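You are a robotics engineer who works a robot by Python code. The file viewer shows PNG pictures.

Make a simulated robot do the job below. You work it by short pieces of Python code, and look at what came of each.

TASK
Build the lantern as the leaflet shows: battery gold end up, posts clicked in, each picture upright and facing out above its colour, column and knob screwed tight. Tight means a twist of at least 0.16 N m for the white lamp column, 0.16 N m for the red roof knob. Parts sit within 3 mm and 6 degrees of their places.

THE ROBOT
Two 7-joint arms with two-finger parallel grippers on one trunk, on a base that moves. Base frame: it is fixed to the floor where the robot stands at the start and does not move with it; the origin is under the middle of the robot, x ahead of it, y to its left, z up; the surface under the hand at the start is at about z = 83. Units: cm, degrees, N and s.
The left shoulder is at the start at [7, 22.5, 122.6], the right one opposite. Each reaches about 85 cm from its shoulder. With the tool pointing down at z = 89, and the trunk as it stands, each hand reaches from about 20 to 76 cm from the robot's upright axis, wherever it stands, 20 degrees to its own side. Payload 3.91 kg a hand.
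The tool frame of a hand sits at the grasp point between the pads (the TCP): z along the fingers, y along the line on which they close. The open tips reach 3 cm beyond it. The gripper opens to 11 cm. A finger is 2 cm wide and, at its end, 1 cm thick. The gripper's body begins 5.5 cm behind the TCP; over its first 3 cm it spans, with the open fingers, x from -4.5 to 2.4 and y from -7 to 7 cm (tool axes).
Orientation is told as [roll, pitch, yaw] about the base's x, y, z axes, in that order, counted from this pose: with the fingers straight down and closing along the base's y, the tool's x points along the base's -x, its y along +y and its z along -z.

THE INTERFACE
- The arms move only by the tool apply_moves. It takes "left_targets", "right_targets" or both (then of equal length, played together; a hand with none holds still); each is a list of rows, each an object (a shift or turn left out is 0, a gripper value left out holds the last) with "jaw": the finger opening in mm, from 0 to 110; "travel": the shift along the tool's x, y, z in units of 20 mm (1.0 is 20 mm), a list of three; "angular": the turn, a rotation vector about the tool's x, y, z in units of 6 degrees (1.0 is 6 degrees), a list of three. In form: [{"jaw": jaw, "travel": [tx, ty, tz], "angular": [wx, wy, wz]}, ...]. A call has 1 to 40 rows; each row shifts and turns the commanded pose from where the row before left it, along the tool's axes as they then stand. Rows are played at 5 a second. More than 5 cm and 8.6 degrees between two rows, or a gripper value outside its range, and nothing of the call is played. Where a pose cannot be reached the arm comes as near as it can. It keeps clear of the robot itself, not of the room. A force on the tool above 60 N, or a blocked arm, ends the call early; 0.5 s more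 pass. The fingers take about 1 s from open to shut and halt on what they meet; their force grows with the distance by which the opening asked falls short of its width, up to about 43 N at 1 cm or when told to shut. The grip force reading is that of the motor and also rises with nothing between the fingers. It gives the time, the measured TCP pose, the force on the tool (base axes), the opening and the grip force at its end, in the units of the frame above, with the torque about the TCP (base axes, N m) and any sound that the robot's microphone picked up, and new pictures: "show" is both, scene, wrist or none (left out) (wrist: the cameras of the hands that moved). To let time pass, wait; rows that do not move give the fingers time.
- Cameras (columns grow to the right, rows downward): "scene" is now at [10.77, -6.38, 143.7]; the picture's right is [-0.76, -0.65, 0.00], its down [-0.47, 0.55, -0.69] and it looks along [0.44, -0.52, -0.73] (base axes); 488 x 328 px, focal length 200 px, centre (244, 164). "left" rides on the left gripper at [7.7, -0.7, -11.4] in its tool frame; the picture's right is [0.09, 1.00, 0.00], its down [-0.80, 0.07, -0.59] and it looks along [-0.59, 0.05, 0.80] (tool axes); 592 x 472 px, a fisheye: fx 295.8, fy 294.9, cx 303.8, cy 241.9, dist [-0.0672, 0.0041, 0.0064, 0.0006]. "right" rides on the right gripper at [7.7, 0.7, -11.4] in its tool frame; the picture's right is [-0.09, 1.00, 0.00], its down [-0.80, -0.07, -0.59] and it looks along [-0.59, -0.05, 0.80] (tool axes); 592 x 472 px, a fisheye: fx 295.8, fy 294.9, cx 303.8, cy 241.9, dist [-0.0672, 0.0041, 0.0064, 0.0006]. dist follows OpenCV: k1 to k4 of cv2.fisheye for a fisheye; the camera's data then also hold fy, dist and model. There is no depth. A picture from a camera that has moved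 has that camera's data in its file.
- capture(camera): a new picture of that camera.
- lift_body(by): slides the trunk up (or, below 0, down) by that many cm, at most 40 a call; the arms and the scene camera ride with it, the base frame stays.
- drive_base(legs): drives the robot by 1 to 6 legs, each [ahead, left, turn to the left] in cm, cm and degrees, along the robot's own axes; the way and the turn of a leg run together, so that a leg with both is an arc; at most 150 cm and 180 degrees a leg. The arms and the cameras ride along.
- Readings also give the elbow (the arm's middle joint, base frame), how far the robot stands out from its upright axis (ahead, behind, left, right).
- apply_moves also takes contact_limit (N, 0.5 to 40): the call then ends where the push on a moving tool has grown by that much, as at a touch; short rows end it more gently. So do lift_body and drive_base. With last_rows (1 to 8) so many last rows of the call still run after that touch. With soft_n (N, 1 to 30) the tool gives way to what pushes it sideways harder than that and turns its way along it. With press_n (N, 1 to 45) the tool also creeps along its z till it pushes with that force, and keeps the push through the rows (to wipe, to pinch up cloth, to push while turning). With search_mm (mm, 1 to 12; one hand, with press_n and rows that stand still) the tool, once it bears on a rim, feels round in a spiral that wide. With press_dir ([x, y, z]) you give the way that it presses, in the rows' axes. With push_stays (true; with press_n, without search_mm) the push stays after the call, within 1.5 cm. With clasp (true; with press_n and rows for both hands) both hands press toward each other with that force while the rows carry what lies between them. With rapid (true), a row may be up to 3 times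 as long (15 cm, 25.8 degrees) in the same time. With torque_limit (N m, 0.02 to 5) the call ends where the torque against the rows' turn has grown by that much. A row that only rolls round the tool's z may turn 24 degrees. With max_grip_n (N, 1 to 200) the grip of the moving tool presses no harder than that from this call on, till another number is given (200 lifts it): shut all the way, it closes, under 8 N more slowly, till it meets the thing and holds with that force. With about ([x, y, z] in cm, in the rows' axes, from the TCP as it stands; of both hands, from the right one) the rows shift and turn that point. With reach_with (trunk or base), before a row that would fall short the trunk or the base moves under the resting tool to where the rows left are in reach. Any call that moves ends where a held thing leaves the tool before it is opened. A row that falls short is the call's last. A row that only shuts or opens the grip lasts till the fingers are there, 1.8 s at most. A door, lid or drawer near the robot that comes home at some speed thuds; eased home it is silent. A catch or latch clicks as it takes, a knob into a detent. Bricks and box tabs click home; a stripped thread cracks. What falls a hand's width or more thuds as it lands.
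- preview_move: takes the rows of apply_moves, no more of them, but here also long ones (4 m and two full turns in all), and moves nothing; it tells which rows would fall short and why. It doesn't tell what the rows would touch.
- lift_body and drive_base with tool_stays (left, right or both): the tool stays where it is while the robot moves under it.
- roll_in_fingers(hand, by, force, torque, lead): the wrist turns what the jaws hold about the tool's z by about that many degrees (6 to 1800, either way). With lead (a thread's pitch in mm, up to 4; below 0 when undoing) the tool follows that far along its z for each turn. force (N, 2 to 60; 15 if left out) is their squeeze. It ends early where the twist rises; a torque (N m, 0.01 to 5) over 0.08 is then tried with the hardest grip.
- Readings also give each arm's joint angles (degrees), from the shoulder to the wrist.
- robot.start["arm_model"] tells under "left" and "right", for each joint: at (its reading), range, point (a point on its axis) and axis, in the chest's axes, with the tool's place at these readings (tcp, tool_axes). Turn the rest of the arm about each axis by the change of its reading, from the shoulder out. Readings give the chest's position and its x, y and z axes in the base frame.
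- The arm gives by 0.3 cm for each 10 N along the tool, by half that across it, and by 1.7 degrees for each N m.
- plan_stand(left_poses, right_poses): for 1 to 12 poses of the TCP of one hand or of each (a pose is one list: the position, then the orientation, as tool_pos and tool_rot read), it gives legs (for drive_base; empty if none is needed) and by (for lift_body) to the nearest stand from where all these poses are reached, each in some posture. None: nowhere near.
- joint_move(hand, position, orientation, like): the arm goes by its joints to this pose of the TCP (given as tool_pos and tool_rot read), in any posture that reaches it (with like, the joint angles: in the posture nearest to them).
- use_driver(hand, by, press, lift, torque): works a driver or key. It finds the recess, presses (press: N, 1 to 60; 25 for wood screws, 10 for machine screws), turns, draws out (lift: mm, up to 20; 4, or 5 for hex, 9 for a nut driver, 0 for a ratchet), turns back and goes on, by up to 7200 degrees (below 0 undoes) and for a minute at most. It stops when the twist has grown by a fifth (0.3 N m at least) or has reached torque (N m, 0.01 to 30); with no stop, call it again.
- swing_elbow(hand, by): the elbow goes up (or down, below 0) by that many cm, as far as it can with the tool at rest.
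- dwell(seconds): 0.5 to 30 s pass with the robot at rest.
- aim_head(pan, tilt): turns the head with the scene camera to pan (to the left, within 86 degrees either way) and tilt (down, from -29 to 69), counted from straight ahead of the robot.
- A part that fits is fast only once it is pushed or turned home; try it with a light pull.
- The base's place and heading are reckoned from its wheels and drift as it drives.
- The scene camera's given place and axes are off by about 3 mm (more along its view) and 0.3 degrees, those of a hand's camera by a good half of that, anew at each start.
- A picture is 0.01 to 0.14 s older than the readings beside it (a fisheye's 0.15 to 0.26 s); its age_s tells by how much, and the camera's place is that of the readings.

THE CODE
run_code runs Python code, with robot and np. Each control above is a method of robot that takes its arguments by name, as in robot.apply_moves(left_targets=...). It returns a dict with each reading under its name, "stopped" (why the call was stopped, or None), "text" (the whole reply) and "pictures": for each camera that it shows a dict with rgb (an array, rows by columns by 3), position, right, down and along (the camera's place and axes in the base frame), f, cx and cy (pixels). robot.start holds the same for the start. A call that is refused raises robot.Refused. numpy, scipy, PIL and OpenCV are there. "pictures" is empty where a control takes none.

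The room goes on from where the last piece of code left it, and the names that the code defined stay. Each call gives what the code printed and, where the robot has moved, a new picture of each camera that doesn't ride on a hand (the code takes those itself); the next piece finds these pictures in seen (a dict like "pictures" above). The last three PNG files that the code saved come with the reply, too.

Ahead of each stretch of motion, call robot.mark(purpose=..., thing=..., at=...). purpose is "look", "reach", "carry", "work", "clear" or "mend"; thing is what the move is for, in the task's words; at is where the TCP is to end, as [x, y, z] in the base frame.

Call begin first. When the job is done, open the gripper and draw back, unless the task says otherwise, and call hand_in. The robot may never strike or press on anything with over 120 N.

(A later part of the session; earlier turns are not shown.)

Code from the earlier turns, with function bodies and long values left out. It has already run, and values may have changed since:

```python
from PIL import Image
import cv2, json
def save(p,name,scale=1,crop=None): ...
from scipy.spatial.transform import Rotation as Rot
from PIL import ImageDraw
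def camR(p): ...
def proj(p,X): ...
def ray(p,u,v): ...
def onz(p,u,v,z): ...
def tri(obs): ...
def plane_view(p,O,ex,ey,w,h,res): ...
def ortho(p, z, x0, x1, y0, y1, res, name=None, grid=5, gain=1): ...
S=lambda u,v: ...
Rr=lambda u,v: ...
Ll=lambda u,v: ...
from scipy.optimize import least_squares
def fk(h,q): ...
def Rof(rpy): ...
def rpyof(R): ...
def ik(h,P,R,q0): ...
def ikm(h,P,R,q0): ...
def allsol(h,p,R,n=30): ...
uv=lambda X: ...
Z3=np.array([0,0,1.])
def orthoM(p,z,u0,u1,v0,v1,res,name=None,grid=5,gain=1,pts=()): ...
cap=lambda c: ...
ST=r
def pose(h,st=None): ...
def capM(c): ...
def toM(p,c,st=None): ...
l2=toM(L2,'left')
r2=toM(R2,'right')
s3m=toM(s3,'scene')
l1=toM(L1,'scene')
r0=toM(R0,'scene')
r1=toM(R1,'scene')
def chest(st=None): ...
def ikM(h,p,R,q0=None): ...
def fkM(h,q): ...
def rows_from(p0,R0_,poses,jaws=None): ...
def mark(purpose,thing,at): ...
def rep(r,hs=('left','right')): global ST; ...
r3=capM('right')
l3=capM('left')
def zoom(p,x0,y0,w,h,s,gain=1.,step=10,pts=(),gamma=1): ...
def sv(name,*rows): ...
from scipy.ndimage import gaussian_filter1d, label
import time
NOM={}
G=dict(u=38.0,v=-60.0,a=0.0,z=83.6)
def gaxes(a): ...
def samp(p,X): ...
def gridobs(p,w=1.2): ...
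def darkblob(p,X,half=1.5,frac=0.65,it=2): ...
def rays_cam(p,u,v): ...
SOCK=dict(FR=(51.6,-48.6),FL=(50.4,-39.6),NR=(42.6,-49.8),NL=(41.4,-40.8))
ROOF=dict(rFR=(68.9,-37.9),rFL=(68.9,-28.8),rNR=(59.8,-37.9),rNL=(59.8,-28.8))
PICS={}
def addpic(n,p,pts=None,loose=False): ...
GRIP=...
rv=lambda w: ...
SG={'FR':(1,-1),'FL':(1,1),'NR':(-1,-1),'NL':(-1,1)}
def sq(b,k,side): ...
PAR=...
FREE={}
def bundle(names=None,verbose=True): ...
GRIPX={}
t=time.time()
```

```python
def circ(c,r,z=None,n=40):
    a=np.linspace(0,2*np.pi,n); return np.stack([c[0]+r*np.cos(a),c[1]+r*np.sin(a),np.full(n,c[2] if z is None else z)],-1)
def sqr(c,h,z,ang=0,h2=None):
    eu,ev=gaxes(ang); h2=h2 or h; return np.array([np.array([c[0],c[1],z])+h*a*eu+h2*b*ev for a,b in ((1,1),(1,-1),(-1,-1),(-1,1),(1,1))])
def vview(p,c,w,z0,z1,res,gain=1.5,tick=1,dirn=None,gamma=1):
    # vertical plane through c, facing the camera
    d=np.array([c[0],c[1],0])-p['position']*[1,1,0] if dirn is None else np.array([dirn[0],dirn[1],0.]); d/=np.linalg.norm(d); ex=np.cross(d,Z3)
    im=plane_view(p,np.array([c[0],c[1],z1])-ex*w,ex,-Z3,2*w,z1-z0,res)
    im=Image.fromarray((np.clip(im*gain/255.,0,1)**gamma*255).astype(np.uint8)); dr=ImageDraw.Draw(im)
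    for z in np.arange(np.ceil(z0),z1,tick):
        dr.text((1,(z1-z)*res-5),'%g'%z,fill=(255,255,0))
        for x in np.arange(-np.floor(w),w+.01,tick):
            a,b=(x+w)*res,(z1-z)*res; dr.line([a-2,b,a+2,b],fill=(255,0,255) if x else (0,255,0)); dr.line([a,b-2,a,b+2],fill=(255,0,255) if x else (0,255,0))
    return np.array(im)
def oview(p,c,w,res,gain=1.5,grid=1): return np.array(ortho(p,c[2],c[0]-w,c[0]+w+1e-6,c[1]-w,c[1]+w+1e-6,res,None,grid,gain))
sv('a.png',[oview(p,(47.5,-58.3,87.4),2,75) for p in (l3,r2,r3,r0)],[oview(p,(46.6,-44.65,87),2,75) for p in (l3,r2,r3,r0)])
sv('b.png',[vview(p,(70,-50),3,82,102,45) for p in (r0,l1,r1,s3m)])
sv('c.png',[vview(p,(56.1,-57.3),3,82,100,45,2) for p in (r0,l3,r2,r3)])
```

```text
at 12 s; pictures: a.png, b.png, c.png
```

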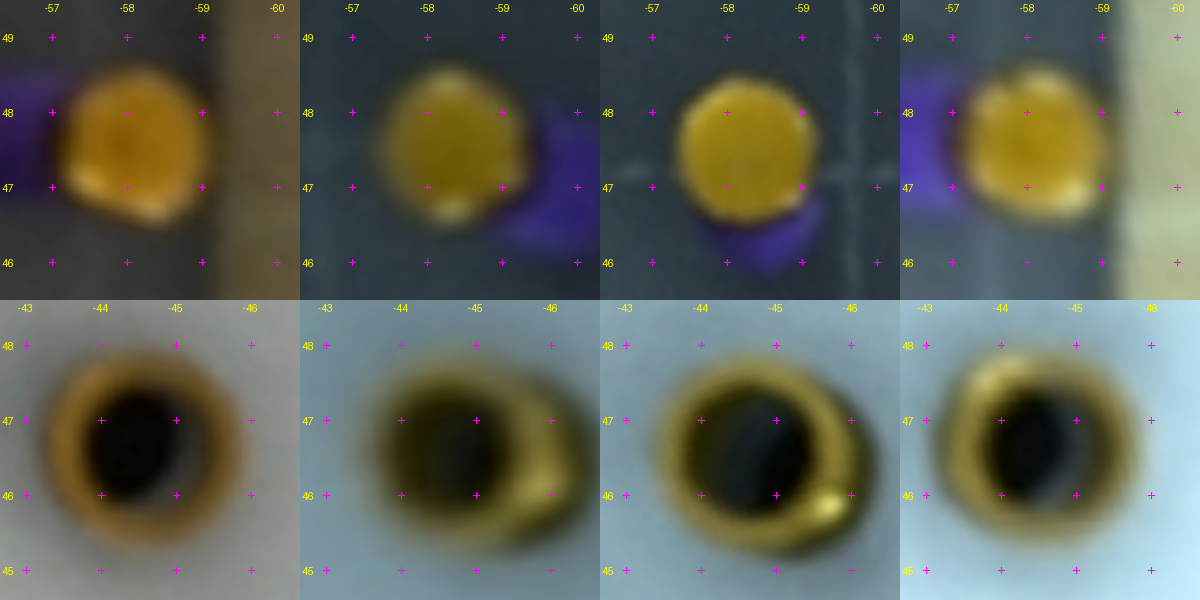

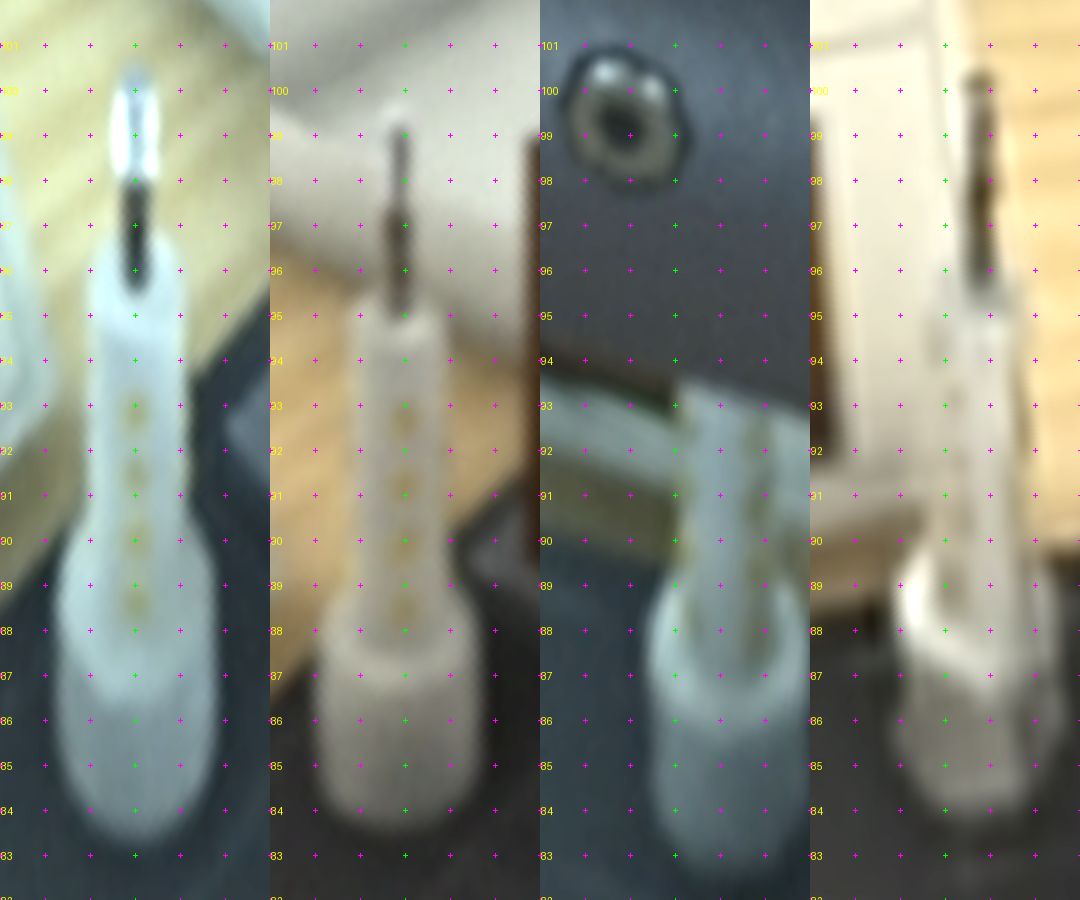

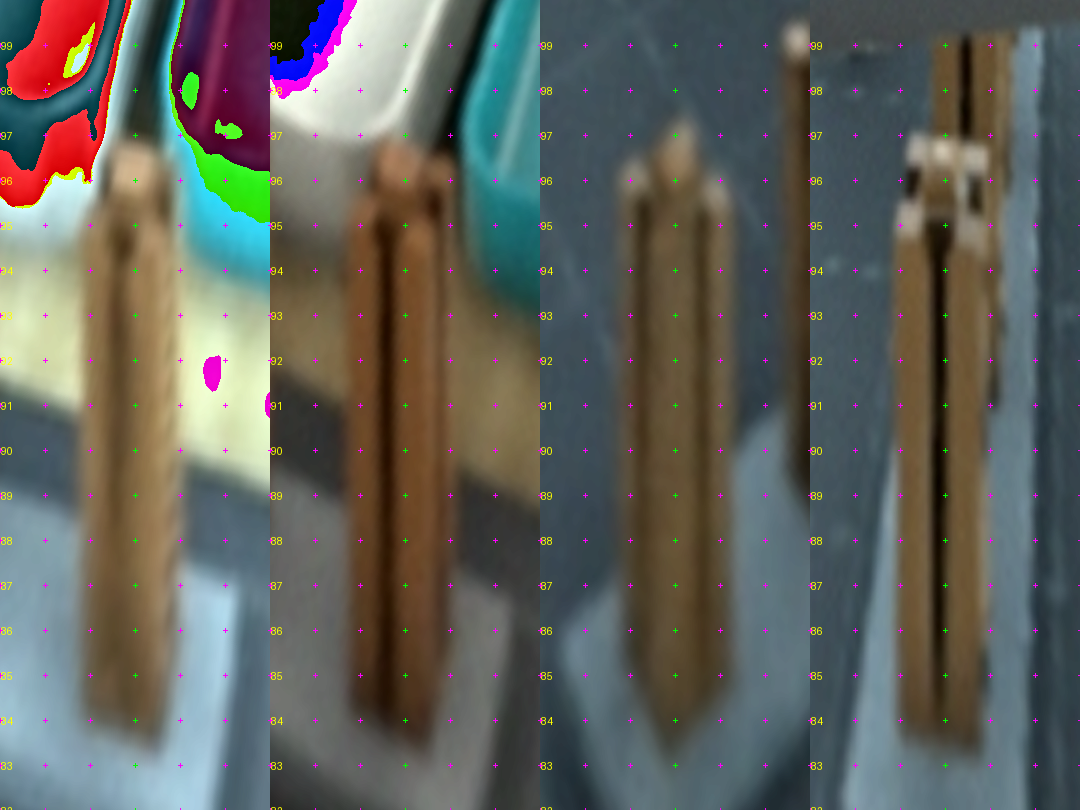

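```python
from scipy.spatial.transform import Slerp
EST={}
def fitpose(p,quiet=False,usegrid=True):
    c=PAR[p['cam']]; p0,Rc0=p['raw']; Rt=Rc0@NOM[p['cam']][1].T; g=PAR['grid']; eu,ev=gaxes(g[3])
    def cp(d): return p0+d[:3]+Rt@c[:3], rv(d[3:])@Rt@rv(c[3:])@NOM[p['cam']][1]
    def res(d):
        pos,Rc=cp(d); out=[d[:3]/0.07,d[3:]/0.08,(p0+d[:3]-rv(d[3:])@Rt@NOM[p['cam']][0]-p['tp'])/0.07]
        if usegrid and len(p['grid']):
            D=p['gr']@Rc.T; X=pos+D*((g[2]-pos[2])/D[:,2])[:,None]-g[:3]
            out.append((np.where(p['grid'][:,0]==0,X@eu,X@ev)-g[4]*p['grid'][:,1])*p['grid'][:,4]/0.3)
        return np.concatenate(out)
    d=least_squares(res,np.zeros(6),loss='cauchy',f_scale=3).x
    if usegrid and len(p['grid']):
        keep=np.abs(res(d)[9:])<4; p['grid']=p['grid'][keep]; p['gr']=p['gr'][keep]
        d=least_squares(res,d).x
    pos,Rc=cp(d); p.update(position=pos,right=Rc[:,0],down=Rc[:,1],along=Rc[:,2])
    p['eR']=rv(d[3:])@Rt; p['eR']=Rot.from_matrix(p['eR']).as_matrix(); p['ep']=p0+d[:3]-p['eR']@NOM[p['cam']][0]
    return d
def look(h,n,k=3):
    ps=[capM(h) for i in range(k)]; p=ps[-1]; p['rgb']=np.mean([q['rgb'] for q in ps],0).round().astype(np.uint8)
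    p['raw']=(p['position'].copy(),camR(p).T.copy()); p['grid']=np.zeros((0,5)); fitpose(p,usegrid=False)
    addpic(n,p); PAR['P'+n]=fitpose(p)
    print(n,'est',p['ep'].round(2),rpyof(p['eR']).round(2),'read',p['tp'].round(2),'n',len(p['grid']),('cmd %s'%EST[h][0].round(2)) if h in EST else '')
    EST[h]=(p['ep'].copy(),p['eR'].copy())
    return p
def path(p0,R0_,wps,v=3.5,w=8.0,blend=3.,n=None,wz=None):
    # wps: [(p,R or None)], corners rounded, eased at both ends
    Ps=[np.array(p0,float)]+[np.array(a,float) for a,_ in wps]; Rs=[R0_]
    for _,b in wps: Rs.append(Rs[-1] if b is None else b)
    cost=[]
    for i in range(len(wps)):
        a=np.degrees(Rot.from_matrix(Rs[i].T@Rs[i+1]).magnitude()); cost.append(max(np.linalg.norm(Ps[i+1]-Ps[i])/v,a/w,1e-3))
    T=np.r_[0,np.cumsum(cost)]; sl=Slerp(T,Rot.from_matrix(Rs)); Ps=np.array(Ps)
    lin=lambda t:np.array([np.interp(t,T,Ps[:,k]) for k in range(3)])
    def at(t):
        for i in range(1,len(T)-1):
            la=np.linalg.norm(Ps[i]-Ps[i-1])+1e-9; lb=np.linalg.norm(Ps[i+1]-Ps[i])+1e-9
            bl=blend[i-1] if np.ndim(blend) else blend
            ta=cost[i-1]*min(0.5,bl/la); tb=cost[i]*min(0.5,bl/lb)
            if T[i]-ta<t<T[i]+tb:
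                s=(t-T[i]+ta)/(ta+tb); return (1-s)**2*lin(T[i]-ta)+2*s*(1-s)*Ps[i]+s*s*lin(T[i]+tb)
        return lin(t)
    N=n or max(2,int(np.ceil(T[-1]+1.6)))
    while True:
        k=np.arange(N); sp=np.minimum(1,np.minimum((k+1)/2.5,(N-k)/2.5)); ts=np.minimum(np.cumsum(sp)/sp.sum()*T[-1],T[-1])
        out=[(at(t),sl(t).as_matrix()) for t in ts]
        st=np.linalg.norm(np.diff([Ps[0]]+[o[0] for o in out],axis=0),axis=1).max()
        if st<4.9 or n: return out
        N+=1
def jawlist(N,j):
    if j is None: return [None]*N
    if np.ndim(j)==0: j=[(0,j)]
    out=[None]*N
    for f,val in j: out[min(N-1,int(f*N))]=val
    return out
def plan(right=None,left=None,jr=None,jl=None,tail=None,**kw):
    W={h:w_ for h,w_ in (('right',right),('left',left)) if w_}; J=dict(right=jr,left=jl)
    N=max(len(path(*EST[h],W[h],**kw)) for h in W); rows={}; ends={}
    for h in W:
        ps=path(*EST[h],W[h],**dict(kw,n=N)); rows[h+'_targets']=rows_from(*EST[h],ps,jawlist(N,J[h]))+list((tail or {}).get(h,[])); ends[h]=ps[-1]
    m=max(len(x) for x in rows.values())
    for x in rows.values(): x+=[{'travel':[0,0,0]}]*(m-len(x))
    return rows,ends
def go(right=None,left=None,jr=None,jl=None,tail=None,opt={},dry=False,**kw):
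    rows,ends=plan(right,left,jr,jl,tail,**kw)
    pv=robot.preview_move(**rows)['text']; print(len(list(rows.values())[0]),'rows;',pv)
    if dry: return
    if 'fall short' in pv and 'no row' not in pv.lower(): raise RuntimeError('preview')
    r=robot.apply_moves(**rows,**opt); rep(r,tuple(ends))
    for h in ends: EST[h]=ends[h] if (r['stopped'] is None and not any(k in opt for k in ('press_n','soft_n'))) else pose(h)
    return r
def act(h,rows,**opt):
    r=robot.apply_moves(**{h+'_targets':rows},**opt); rep(r,(h,)); return r
Y=lambda a:Rof([0,0,a])
STILL={'travel':[0,0,0]}
for h,p in (('left',l3),('right',r3)):
    fitpose(p); EST[h]=(p['ep'],p['eR']); print(p['ep'],p['tp'])
BAT=np.array([47.52,-58.25,89.05])
mark('reach','battery',BAT)
go(right=[(BAT+[0,0,5],Y(15)),(BAT,Y(15))],jr=36,v=3)
r4=look('right','r4'); save(r4,'a.png',2)
```

```text
[ 55.67809607 -35.65978291 109.25734847] [ 55.7339664  -35.73753755 109.06      ]
[ 46.96585184 -58.35229148 105.01637833] [ 46.76981179 -58.27701696 104.96      ]
7 rows; every row is in reach
right p [ 47.49 -58.35  89.  ] rpy [ 0.   0.2 15.1] F [ 0.3  1.  -0.9] T [0.02 0.01 0.02] gap 3.58 gf 0.0 q [ 108   50 -126  112  -65    3  133]
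t 14.3 stopped: None ["right joints allow a turn about the tool's z of: [40.0, -310.0]"]
r4 12 grid obs
r4 est [ 47.43 -58.34  89.  ] [ 0.03  0.26 15.2 ] read [ 47.49 -58.35  89.  ] n 12 cmd [ 47.52 -58.25  89.05]
at 14 s; pictures: scene, a.png
```

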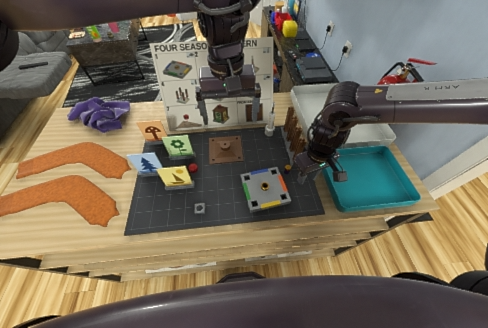

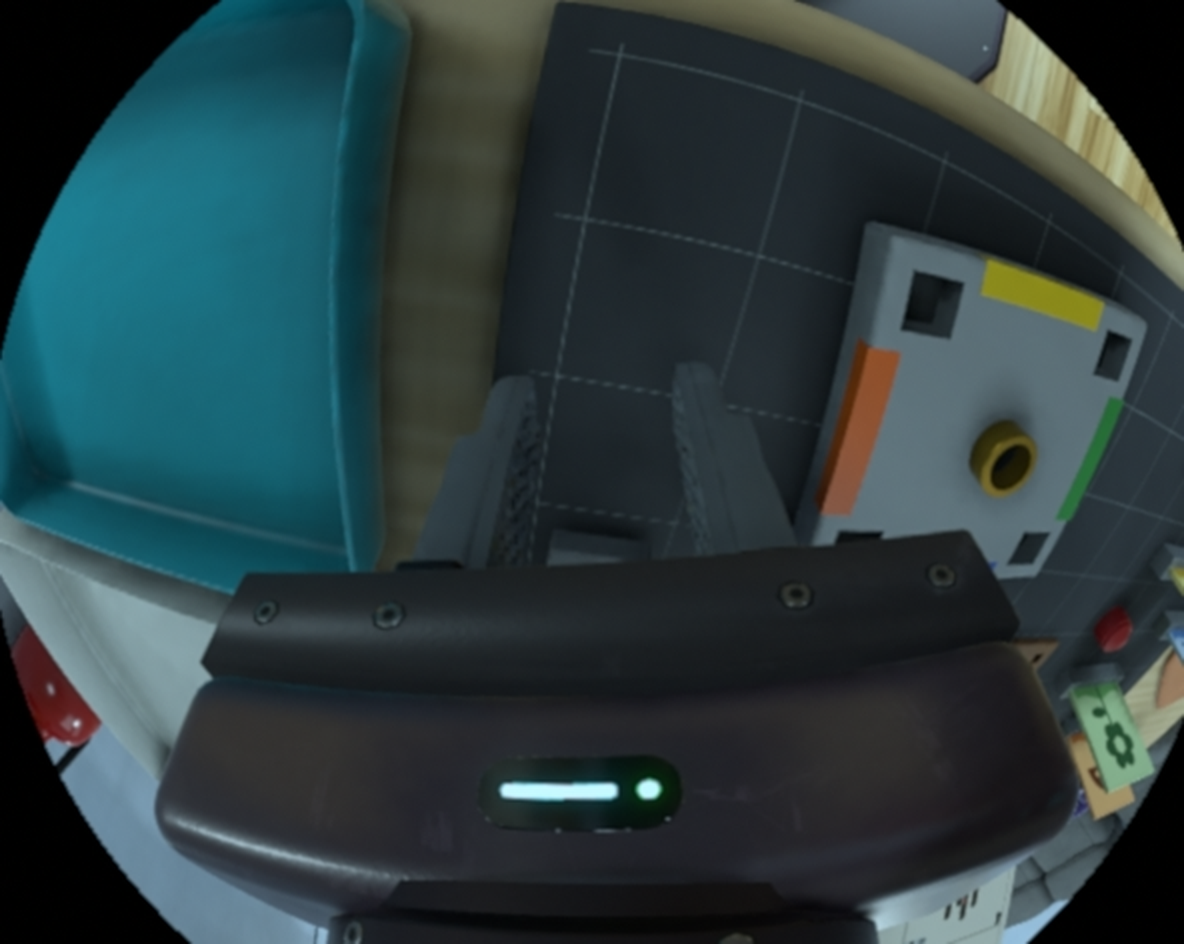

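```python
l4=look('left','l4'); s4=capM('scene')
save(l4,'a.png',2); sv('b.png',[zoom(s4,230,120,120,100,9)])
print(ST['text'])
```

```text
l4 51 grid obs
l4 est [ 55.68 -35.65 109.28] [ 0.17  0.11 -0.8 ] read [ 55.73 -35.75 109.08] n 50 cmd [ 55.68 -35.66 109.26]
clock: 14.3
left_tool_pos: [40.78, -52.16, 109.08]
left_tool_rot: [0.2, 0.1, -20.1]
left_wrist_force: [0.1, 0.1, -0.2]
left_moment: [-0.01, 0.01, 0.04]
left_finger_gap: 10.99
left_gripper_force: 0.1
left_joint angles: [118.8, 4.0, -106.8, 75.3, -83.8, 31.3, 158.7]
left_elbow: [32.67, -23.61, 136.65]
right_tool_pos: [25.53, -70.77, 89.0]
right_tool_rot: [0.0, 0.2, -4.2]
right_wrist_force: [0.6, 0.8, -0.9]
right_moment: [0.02, 0.0, 0.02]
right_finger_gap: 3.58
right_gripper_force: 0.0
right_joint angles: [108.0, 49.5, -126.5, 111.6, -65.0, 2.6, 133.0]
right_elbow: [3.0, -84.41, 127.75]
right joints allow a turn about the tool's z of: [40.0, -310.0]
trunk travel left (down, up): [-72.1, 21.9]
robot x, y, heading: [-6.93, -33.55, -20.1]
stands out: [56.1, 26.5, 29.6, 52.3]
chest position: [-6.32, -33.62, 122.4]
chest axes: [[0.9393, -0.3432, -0.0043], [0.3432, 0.9393, 0.0014], [0.0036, -0.0028, 1.0]]
head pan, tilt: [-6.0, 55.1]
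at 14 s; pictures: a.png, b.png
```

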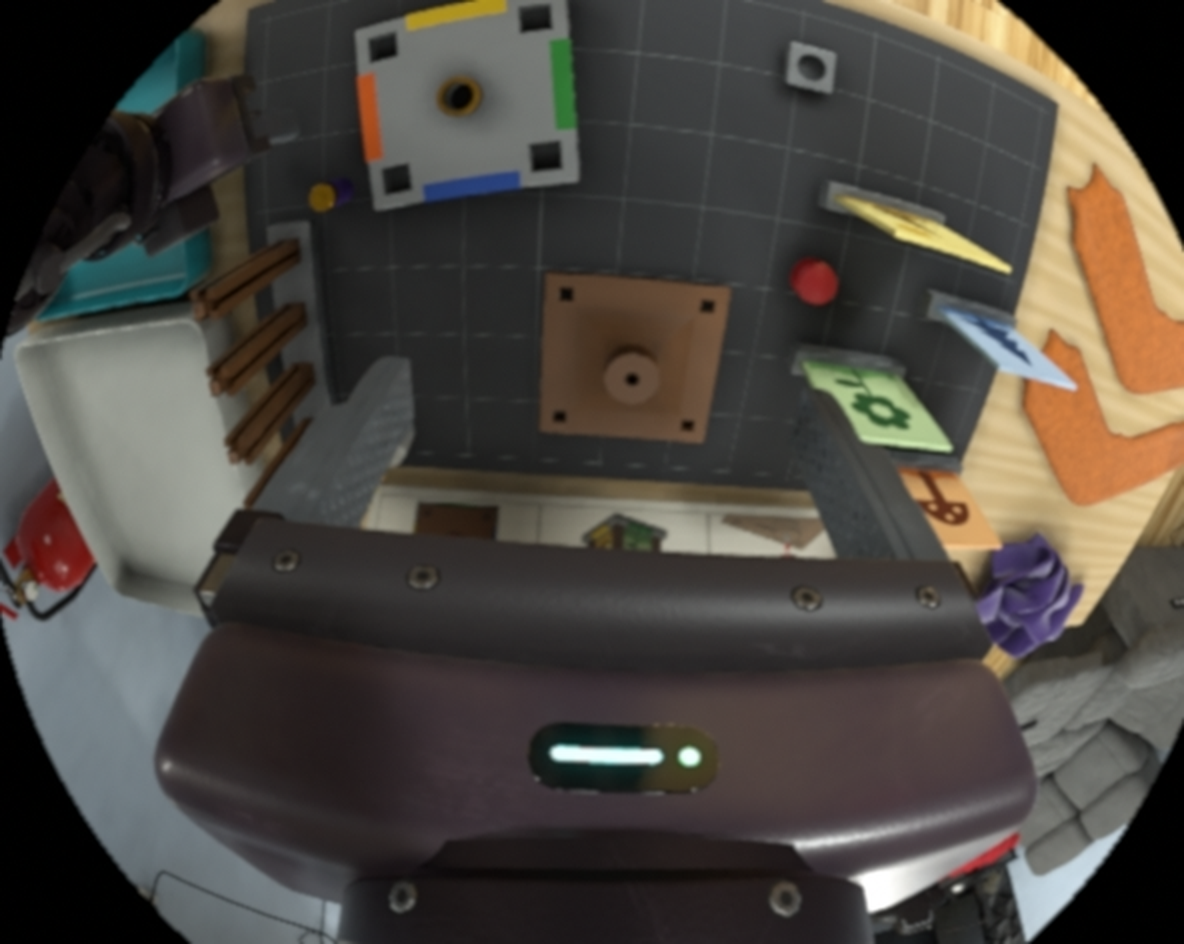

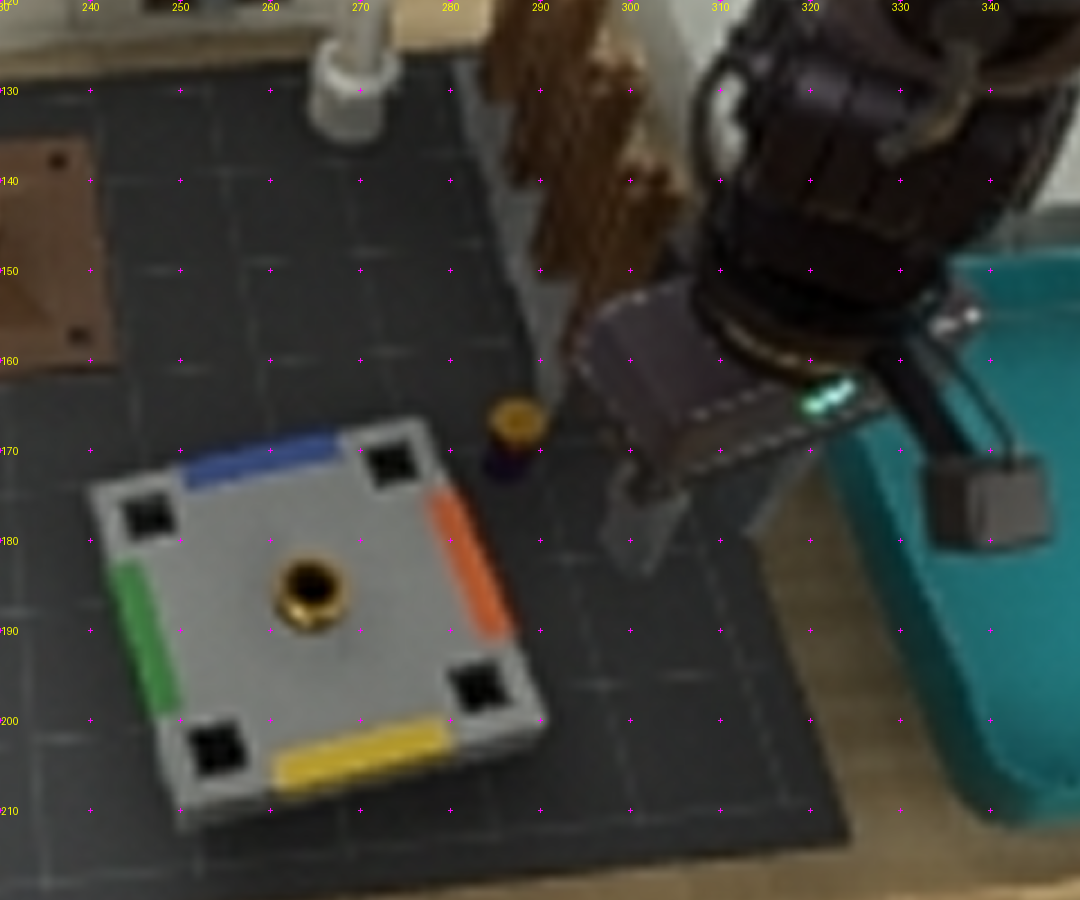

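```python
def colblob(p,X,half,test,it=2):
    X=np.array(X,float); s=np.linspace(-half,half,121)
    for k in range(it):
        im,_=samp(p,X+s[:,None,None]*np.array([1,0,0.])+s[None,:,None]*np.array([0,1,0.])); m=test(im[...,0],im[...,1],im[...,2])
        lb,n=label(m); cnt=np.bincount(lb.ravel()); cnt[0]=0; m=lb==cnt.argmax(); ii,jj=np.nonzero(m); X=X+[s[ii].mean(),s[jj].mean(),0]
    return X,2*np.sqrt(m.sum()/np.pi)*(s[1]-s[0])
gold=lambda r,g,b:(r>55)&(r>1.8*b)&(g>0.55*r)
print('old',colblob(l3,[47.5,-58.3,87.25],1.5,gold),colblob(r3,[47.5,-58.3,87.25],1.5,gold))
X,d=colblob(l4,onz(l4,160.5,98.5,87.25),1.5,gold); print(X,d,onz(s4,287.3,166.7,87.25),onz(s3m,306,178.4,87.25))
RB=Rof([0,-20,0]); GB=np.array([X[0],X[1],86.75]); BAT=GB-RB[:,2]*2.05
mark('mend','battery',BAT+[0,0,2.5])
p0=EST['right'][0]
go(right=[(p0+[0,0,3],Rof([0,-7,10])),(BAT+[0,0,3.5],RB),(BAT+[0,0,2.5],RB)],jr=33,v=2,blend=1.5)
r5=look('right','r5'); save(r5,'a.png',2)
sv('b.png',[oview(p,(X[0],X[1],87.25),3,75) for p in (l4,r5)])
```

```text
old (array([ 47.54507666, -58.22754417,  87.25      ]), np.float64(2.0439709528665575)) (array([ 47.52918672, -58.24119778,  87.25      ]), np.float64(1.8646017622651838))
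[ 52.33134199 -53.3060136   87.25      ] 1.9409269700287892 [ 52.41728216 -53.51801806  87.25      ] [ 47.29716216 -58.51400973  87.25      ]
7 rows; every row is in reach
right p [ 51.78 -53.13  91.28] rpy [ -0.3 -20.3  -0. ] F [-0.  -0.5 -0.2] T [-0.02  0.03  0.01] gap 3.29 gf 0.0 q [ 103   48 -118  118  -62  -19  155]
t 16.1 stopped: None ["right joints allow a turn about the tool's z of: [20.0, -330.0]"]
r5 16 grid obs
r5 est [ 51.85 -53.17  91.46] [ -0.04 -20.24  -0.12] read [ 51.78 -53.13  91.28] n 16 cmd [ 51.63 -53.31  91.18]
at 16 s; pictures: scene, a.png, b.png
```

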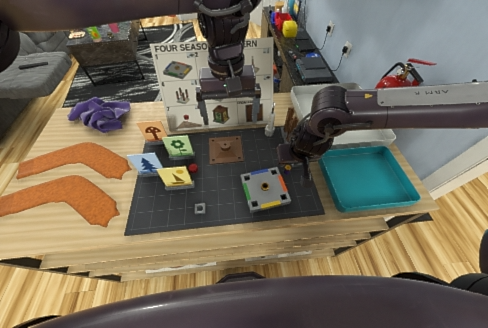

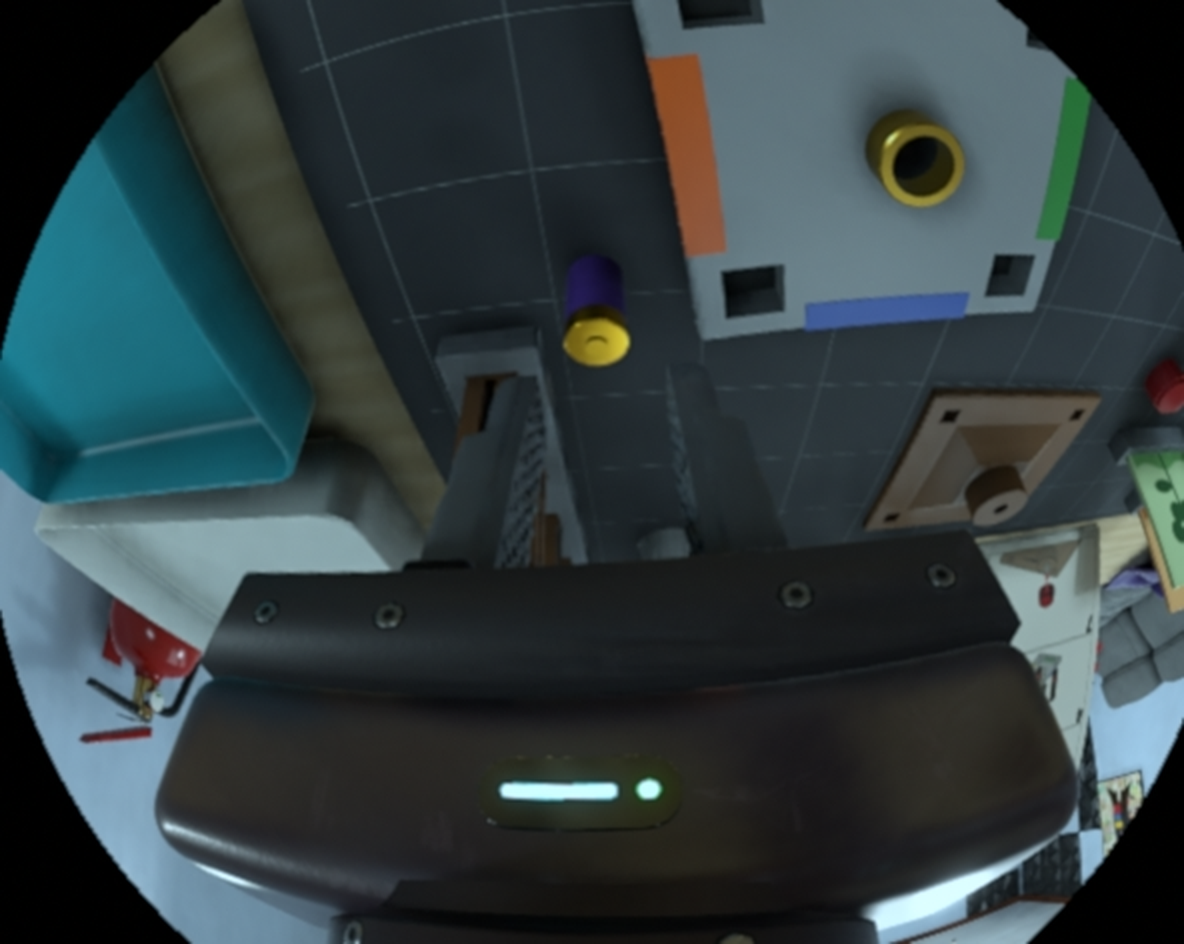

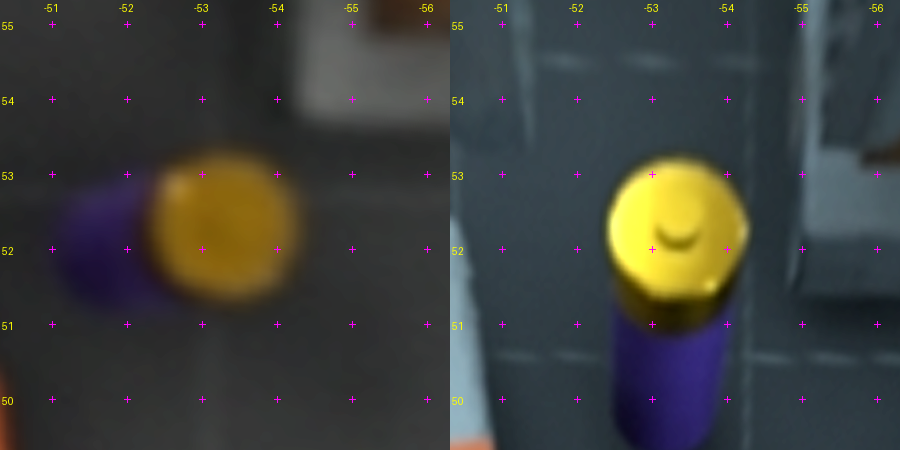

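```python
def addbase(p,bkey='base',roof=True,keys=None):
    p['bkey']=bkey
    for k in (keys or SG):
        X0=sq(PAR[bkey],k,9.2); q0=proj(p,sqr(X0,1.2,X0[2]))
        if q0.min()>2 and q0[:,1].max()<265:
            X,q,sz,ok=darkblob(p,X0,1.45,0.72)
            good=ok and 1.7<sz<1.95 and np.linalg.norm(X-X0)<0.3
            if good: p['pts'][k]=q
            print('  ',k,(X-X0).round(2)[:2],round(sz,2),good,end='')
    if roof:
      for k in SG:
        X0=sq(PAR['roof'],k,9.2); q0=proj(p,sqr(X0,.6,X0[2]))
        if q0.min()>2 and q0[:,1].max()<265:
            X,q,sz,ok=darkblob(p,X0,0.9,0.5)
            good=ok and 0.7<sz<0.95 and np.linalg.norm(X-X0)<0.3
            if good: p['pts']['r'+k]=q
            print('  r'+k,(X-X0).round(2)[:2],round(sz,2),good,end='')
    print()
for p in (r4,r5,l4): addbase(p)
bundle()
for p in (r3,r4,r5): fitpose(p); print(p['ep'].round(2),p['tp'].round(2))
B=PAR['base']
sv('a.png',[oview(p,(B[0],B[1],z),2,90) for p,z in ((r4,86.9),(r5,86.9),(l4,86.9))],[oview(p,(B[0],B[1],z),2,90) for p,z in ((r4,87.15),(r5,87.15),(l4,87.15))])
sv('b.png',[zoom(r5,350,120,55,50,10,2),zoom(r4,440,125,55,50,10,2)])
```

```text
NR [-0.03 -0.  ] 1.88 True   NL [-0.03  0.01] 1.88 True
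   FR [-0.01 -0.04] 1.88 True   FL [-0.02 -0.02] 1.88 True  rFR [0.03 0.02] 0.81 True  rFL [ 0.39 -0.47] 0.87 False  rNR [-0.   -0.01] 0.81 True  rNL [0.   0.02] 0.79 True
   FR [ 0.03 -0.03] 1.88 True   FL [ 0.01 -0.01] 1.87 True   NR [0.04 0.  ] 1.85 True  rFR [ 0.01 -0.  ] 0.78 True  rFL [-0.01 -0.02] 0.78 True  rNR [0.   0.02] 0.79 True  rNL [-0.   -0.02] 0.79 True
left [-0.08  0.09 -0.08 -0.1  -0.05  0.22] +- [0.02 0.02 0.12 0.05 0.05 0.07]
right [-0.29  0.05  0.42  0.08 -0.08 -0.1 ] +- [0.02 0.02 0.12 0.05 0.06 0.07]
grid [ 38.12 -59.68  83.72  -0.46   5.01] +- [0.04 0.03 0.12 0.06 0.01]
base [ 46.63 -44.67  85.7    7.32] +- [0.03 0.03 0.12 0.1 ]
roof [ 64.57 -33.38  84.32  -0.58] +- [0.05 0.04 0.13 0.12]
side [9.21] +- [0.01]
tip [2.77 0.94] +- [0.12 0.01]
so [ 2.19  4.62 -6.42] +- [0.12 0.1  0.16]
si [ 2.15  2.56 -6.37] +- [0.11 0.05 0.16]
Pr1 [-0.14  0.29 -0.12 -0.03  0.07  0.02] +- [0.08 0.07 0.06 0.07 0.08 0.07]
Pr4 [-0.05  0.04  0.04  0.02  0.03 -0.01] +- [0.03 0.03 0.04 0.06 0.08 0.05]
Pl4 [ 0.   -0.06 -0.14 -0.09  0.02 -0.03] +- [0.04 0.04 0.03 0.06 0.06 0.05]
Pr5 [ 0.05  0.12  0.04 -0.02  0.    0.06] +- [0.04 0.03 0.04 0.06 0.06 0.06]
{'prleft': 0.6, 'gleft': 0.7, 'prright': 1.3, 'gright': 0.5, 'misc': 0.9, 'pl2': 0.5, 'Gl2': 0.6, 'Fl2': 0.4, 'pl3': 1.3, 'Gl3': 0.6, 'Fl3': 0.3, 'pr2': 0.5, 'Gr2': 0.4, 'Fr2': 0.3, 'pr3': 1.4, 'Gr3': 0.4, 'Fr3': 0.4, 'pl1': 0.6, 'Gl1': 0.6, 'Fl1': 0.4, 'pr0': 0.6, 'Gr0': 0.6, 'Fr0': 0.4, 'pr1': 0.8, 'Gr1': 0.7, 'Fr1': 0.2, 'pr4': 0.5, 'Gr4': 0.2, 'Fr4': 0.5, 'pl4': 1.3, 'Gl4': 0.6, 'Fl4': 0.3, 'pr5': 1.0, 'Gr5': 0.5, 'Fr5': 0.3}
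[ 46.98 -58.37 105.  ] [ 46.77 -58.28 104.96]
[ 47.44 -58.37  88.96] [ 47.49 -58.35  89.  ]
[ 51.8  -53.19  91.4 ] [ 51.78 -53.13  91.28]
at 16 s; pictures: a.png, b.png
```

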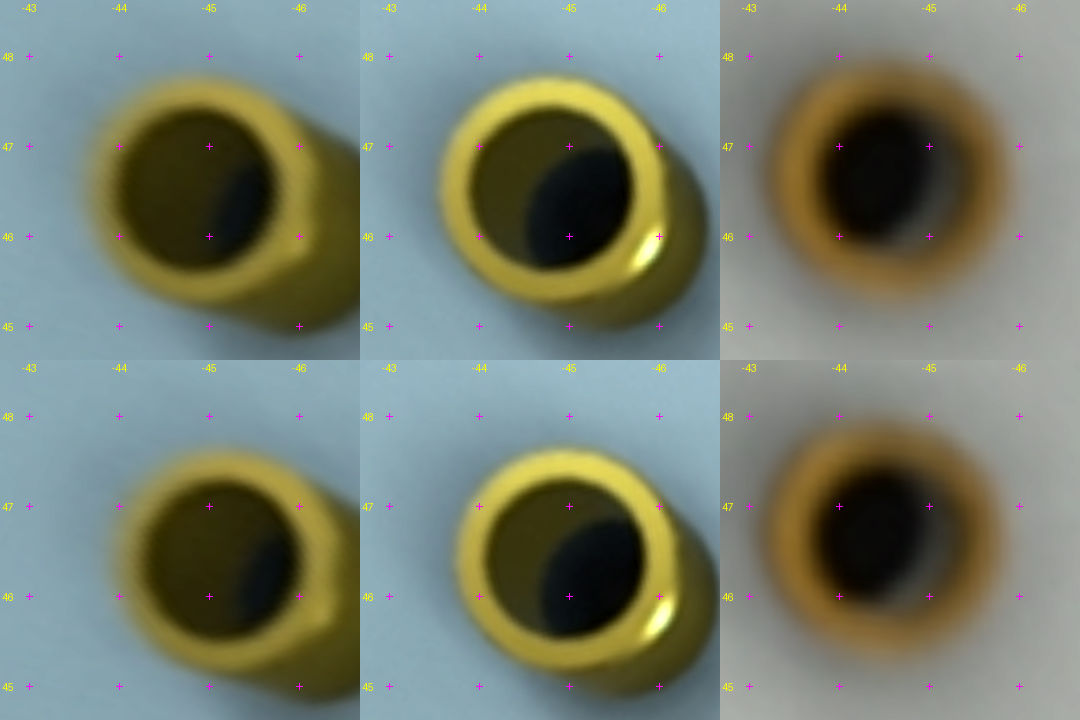

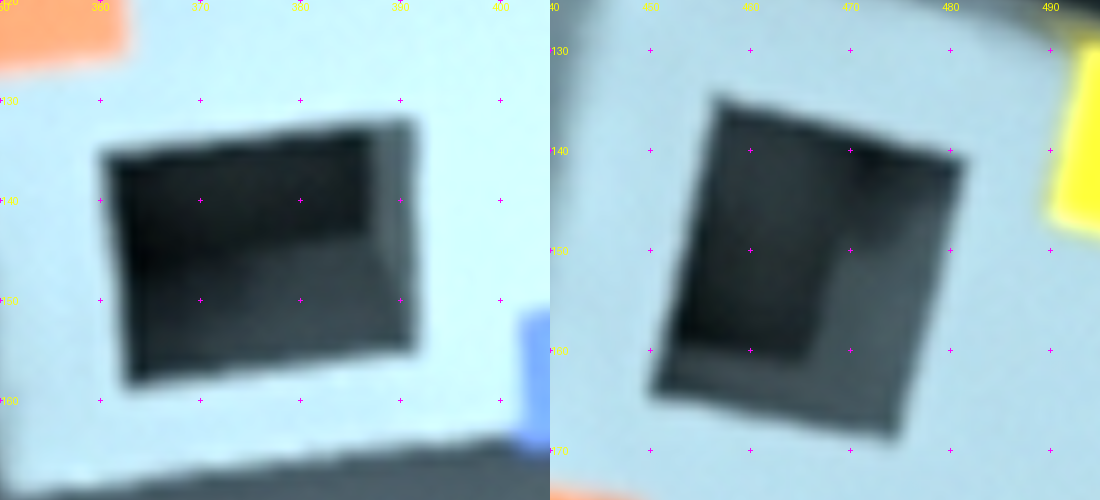

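```python
EST['right']=(r5['ep'],r5['eR'])
X,d=colblob(l4,[52.3,-53.3,87.0],1.5,gold); X2,d2=colblob(r5,[52.3,-53.3,87.0],1.5,lambda r,g,b:(r>110)&(r>1.8*b)); print(X,X2,d2)
GB=np.array([X2[0],X2[1],86.45]); BAT=GB-RB[:,2]*2.2
mark('reach','battery',BAT)
go(right=[(BAT,RB)],v=1.5,tail={'right':[{'jaw':0}]},opt=dict(max_grip_n=20))
r6=look('right','r6'); sv('a.png',[zoom(r6,230,130,150,130,6,1.5)])
print(colblob(r6,[52.3,-53.3,87.0],1.5,lambda r,g,b:(r>90)&(r>1.8*b)))
```

```text
[ 52.34711473 -53.34283586  87.        ] [ 52.32140738 -53.31335733  87.        ] 1.7226270385514004
5 rows; every row is in reach
right p [ 51.6  -53.35  88.37] rpy [ -0.3 -19.7  -0.2] F [-0.3 -0.   0.5] T [0.   0.   0.01] gap 1.69 gf 20.9 q [ 101   47 -121  116  -58  -21  154]
t 18.7 stopped: None ["right joints allow a turn about the tool's z of: [20.0, -330.0]"]
r6 9 grid obs
r6 est [ 51.55 -53.33  88.31] [ -0.15 -19.71  -0.03] read [ 51.6  -53.35  88.37] n 9 cmd [ 51.57 -53.31  88.52]
(array([ 52.37167541, -53.32491177,  87.        ]), np.float64(1.77562930327544))
at 19 s; pictures: scene, a.png
```

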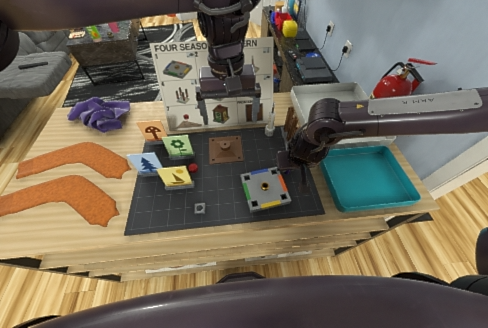

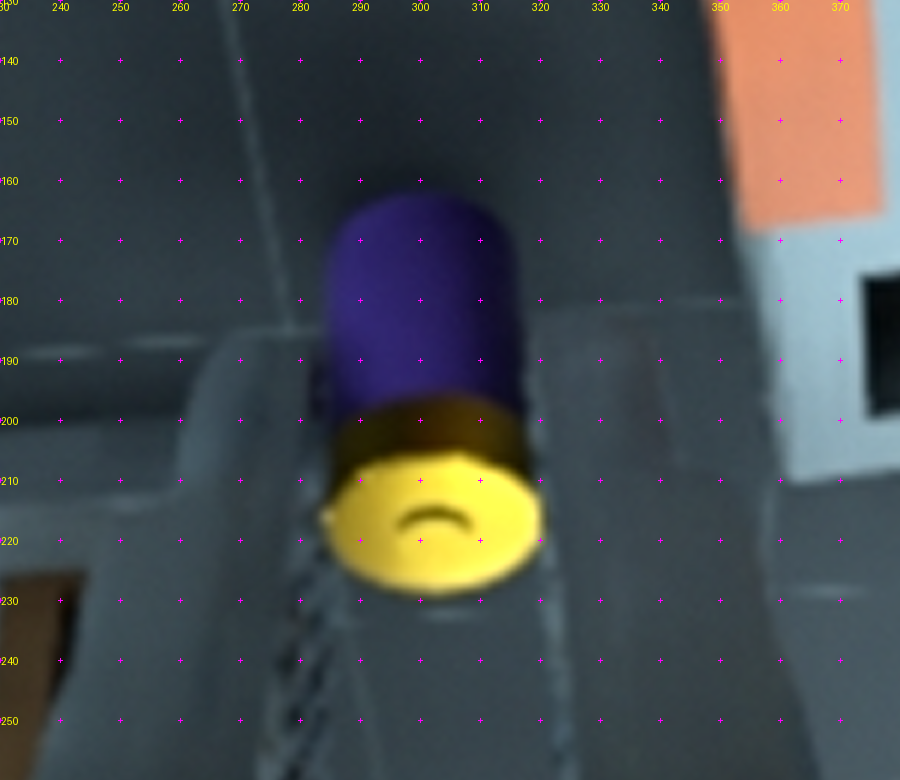

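```python
Rz=lambda a:rv([0,0,a])
def held(p,X,Ro=np.eye(3)): return p['eR'].T@(np.array(X)-p['ep']),p['eR'].T@Ro
def tool_for(H,X,Ro):
    R=Ro@H[1].T; return np.array(X)-R@H[0],R
HB=held(r6,[52.35,-53.32,83.72])
w1=tool_for(HB,[52.0,-53.0,88.2],Rz(5)); w2=tool_for(HB,[B[0],B[1],88.2],Rz(28)); w3=tool_for(HB,[B[0],B[1],87.1],Rz(28))
mark('carry','battery',w3[0])
go(right=[w1,w2,w3],v=2.5,blend=2)
r7=look('right','r7'); l5=look('left','l5'); addbase(r7)
Xb=r7['ep']+r7['eR']@HB[0]; print(Xb)
ov=lambda p:[proj(p,circ(Xb,0.85)),proj(p,circ(Xb+[0,0,3.28],0.87)),proj(p,circ(B,1.25,86.7))]
sv('a.png',[zoom(r7,250,130,100,110,6,1.5,0),zoom(r7,250,130,100,110,6,1.5,0,ov(r7))]); save(l5,'b.png',2)
```

```text
8 rows; every row is in reach
right p [ 45.84 -44.99  91.75] rpy [ -0.3 -20.   27.9] F [-1.1  0.6 -0.3] T [ 0.03  0.03 -0.01] gap 1.69 gf 21.5 q [ 103   42 -117  127  -58  -19  140]
t 20.7 stopped: None ["right joints allow a turn about the tool's z of: [30.0, -320.0]"]
r7 40 grid obs
r7 est [ 45.89 -45.1   91.75] [ -0.4  -19.91  28.09] read [ 45.84 -44.99  91.75] n 39 cmd [ 45.92 -45.06  91.69]
l5 49 grid obs
l5 est [ 55.7  -35.65 109.22] [ 0.23  0.13 -0.76] read [ 55.75 -35.76 109.05] n 49 cmd [ 55.68 -35.65 109.28]
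   FR [ 0.02 -0.02] 1.89 True   FL [0.14 0.17] 1.91 False   NR [-0.03  0.01] 1.89 True   NL [-0.02  0.02] 1.89 True  rNR [ 0.04 -0.02] 0.82 True
[ 46.61318161 -44.71809435  87.16220828]
at 21 s; pictures: scene, a.png, b.png
```

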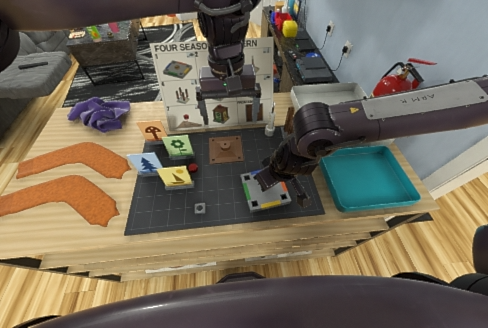

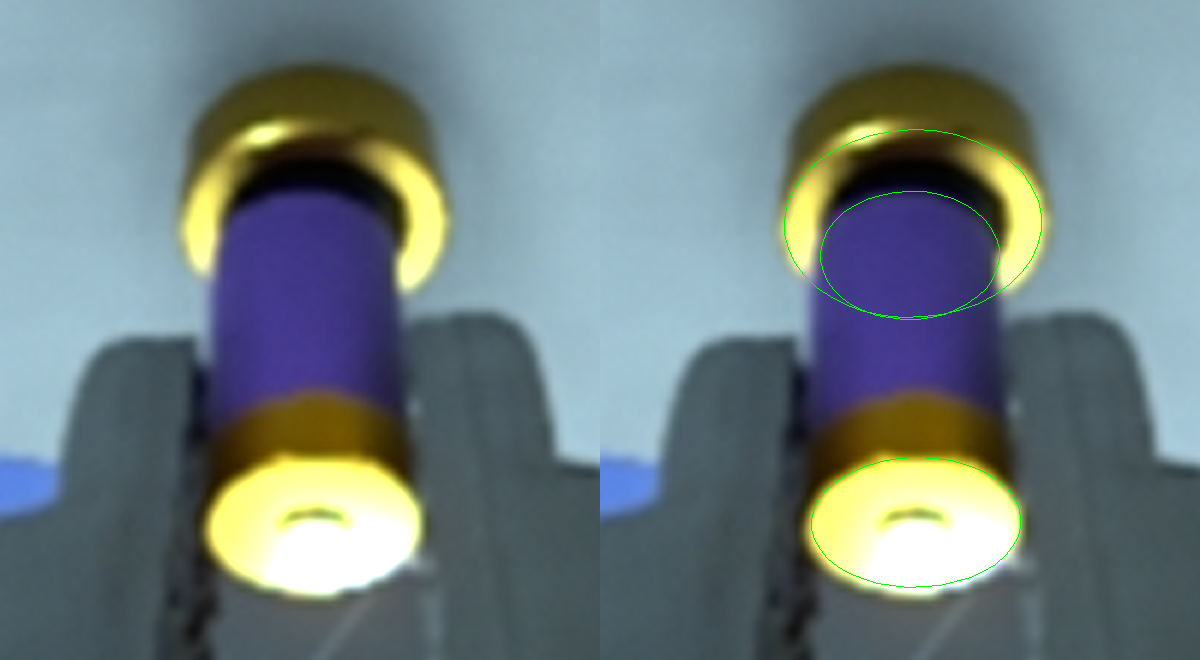

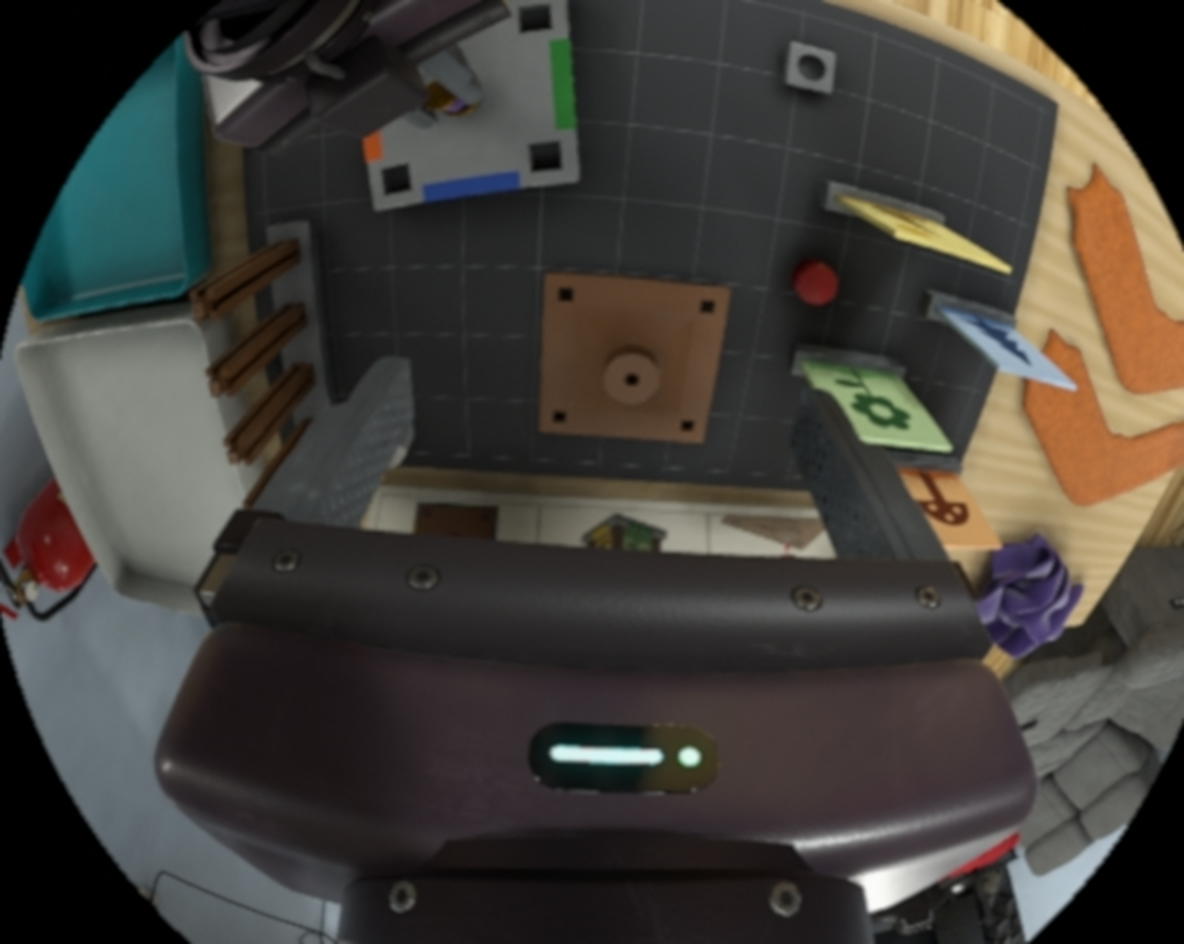

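```python
w1=tool_for(HB,[B[0],B[1],86.8],Rz(28)); w2=tool_for(HB,[B[0],B[1],85.15],Rz(28))
mark('carry','battery',w2[0])
go(right=[w1,w2],v=0.5,blend=0.1,opt=dict(contact_limit=4))
r8=look('right','r8'); Xb=r8['ep']+r8['eR']@HB[0]; print(Xb)
sv('a.png',[zoom(r8,250,130,100,110,6,1.5,0),zoom(r8,250,130,100,110,6,1.5,0,ov(r8))])
```

```text
6 rows; every row is in reach
right p [ 46.08 -44.96  90.03] rpy [  0.  -19.7  27.8] F [-0.3  0.2  0.2] T [0.03 0.02 0.  ] gap 1.69 gf 21.8 q [ 101   42 -119  125  -55  -20  139]
t 22.6 stopped: stopped in row 6 (right hand): the force on the tool changed by as much as was asked; the commanded pose now lies on the row's line, as far along as the tool got ["right joints allow a turn about the tool's z of: [40.0, -320.0]", "stopped in row 6 (right hand): the force on the tool changed by as much as was asked; the commanded pose now lies on the row's line, as far along as the tool got"]
r8 30 grid obs
r8 est [ 45.97 -44.99  89.89] [  0.08 -19.61  27.85] read [ 46.08 -44.96  90.03] n 30 cmd [ 46.08 -44.96  90.03]
[ 46.66376595 -44.59681062  85.30578048]
at 23 s; pictures: scene, a.png
```

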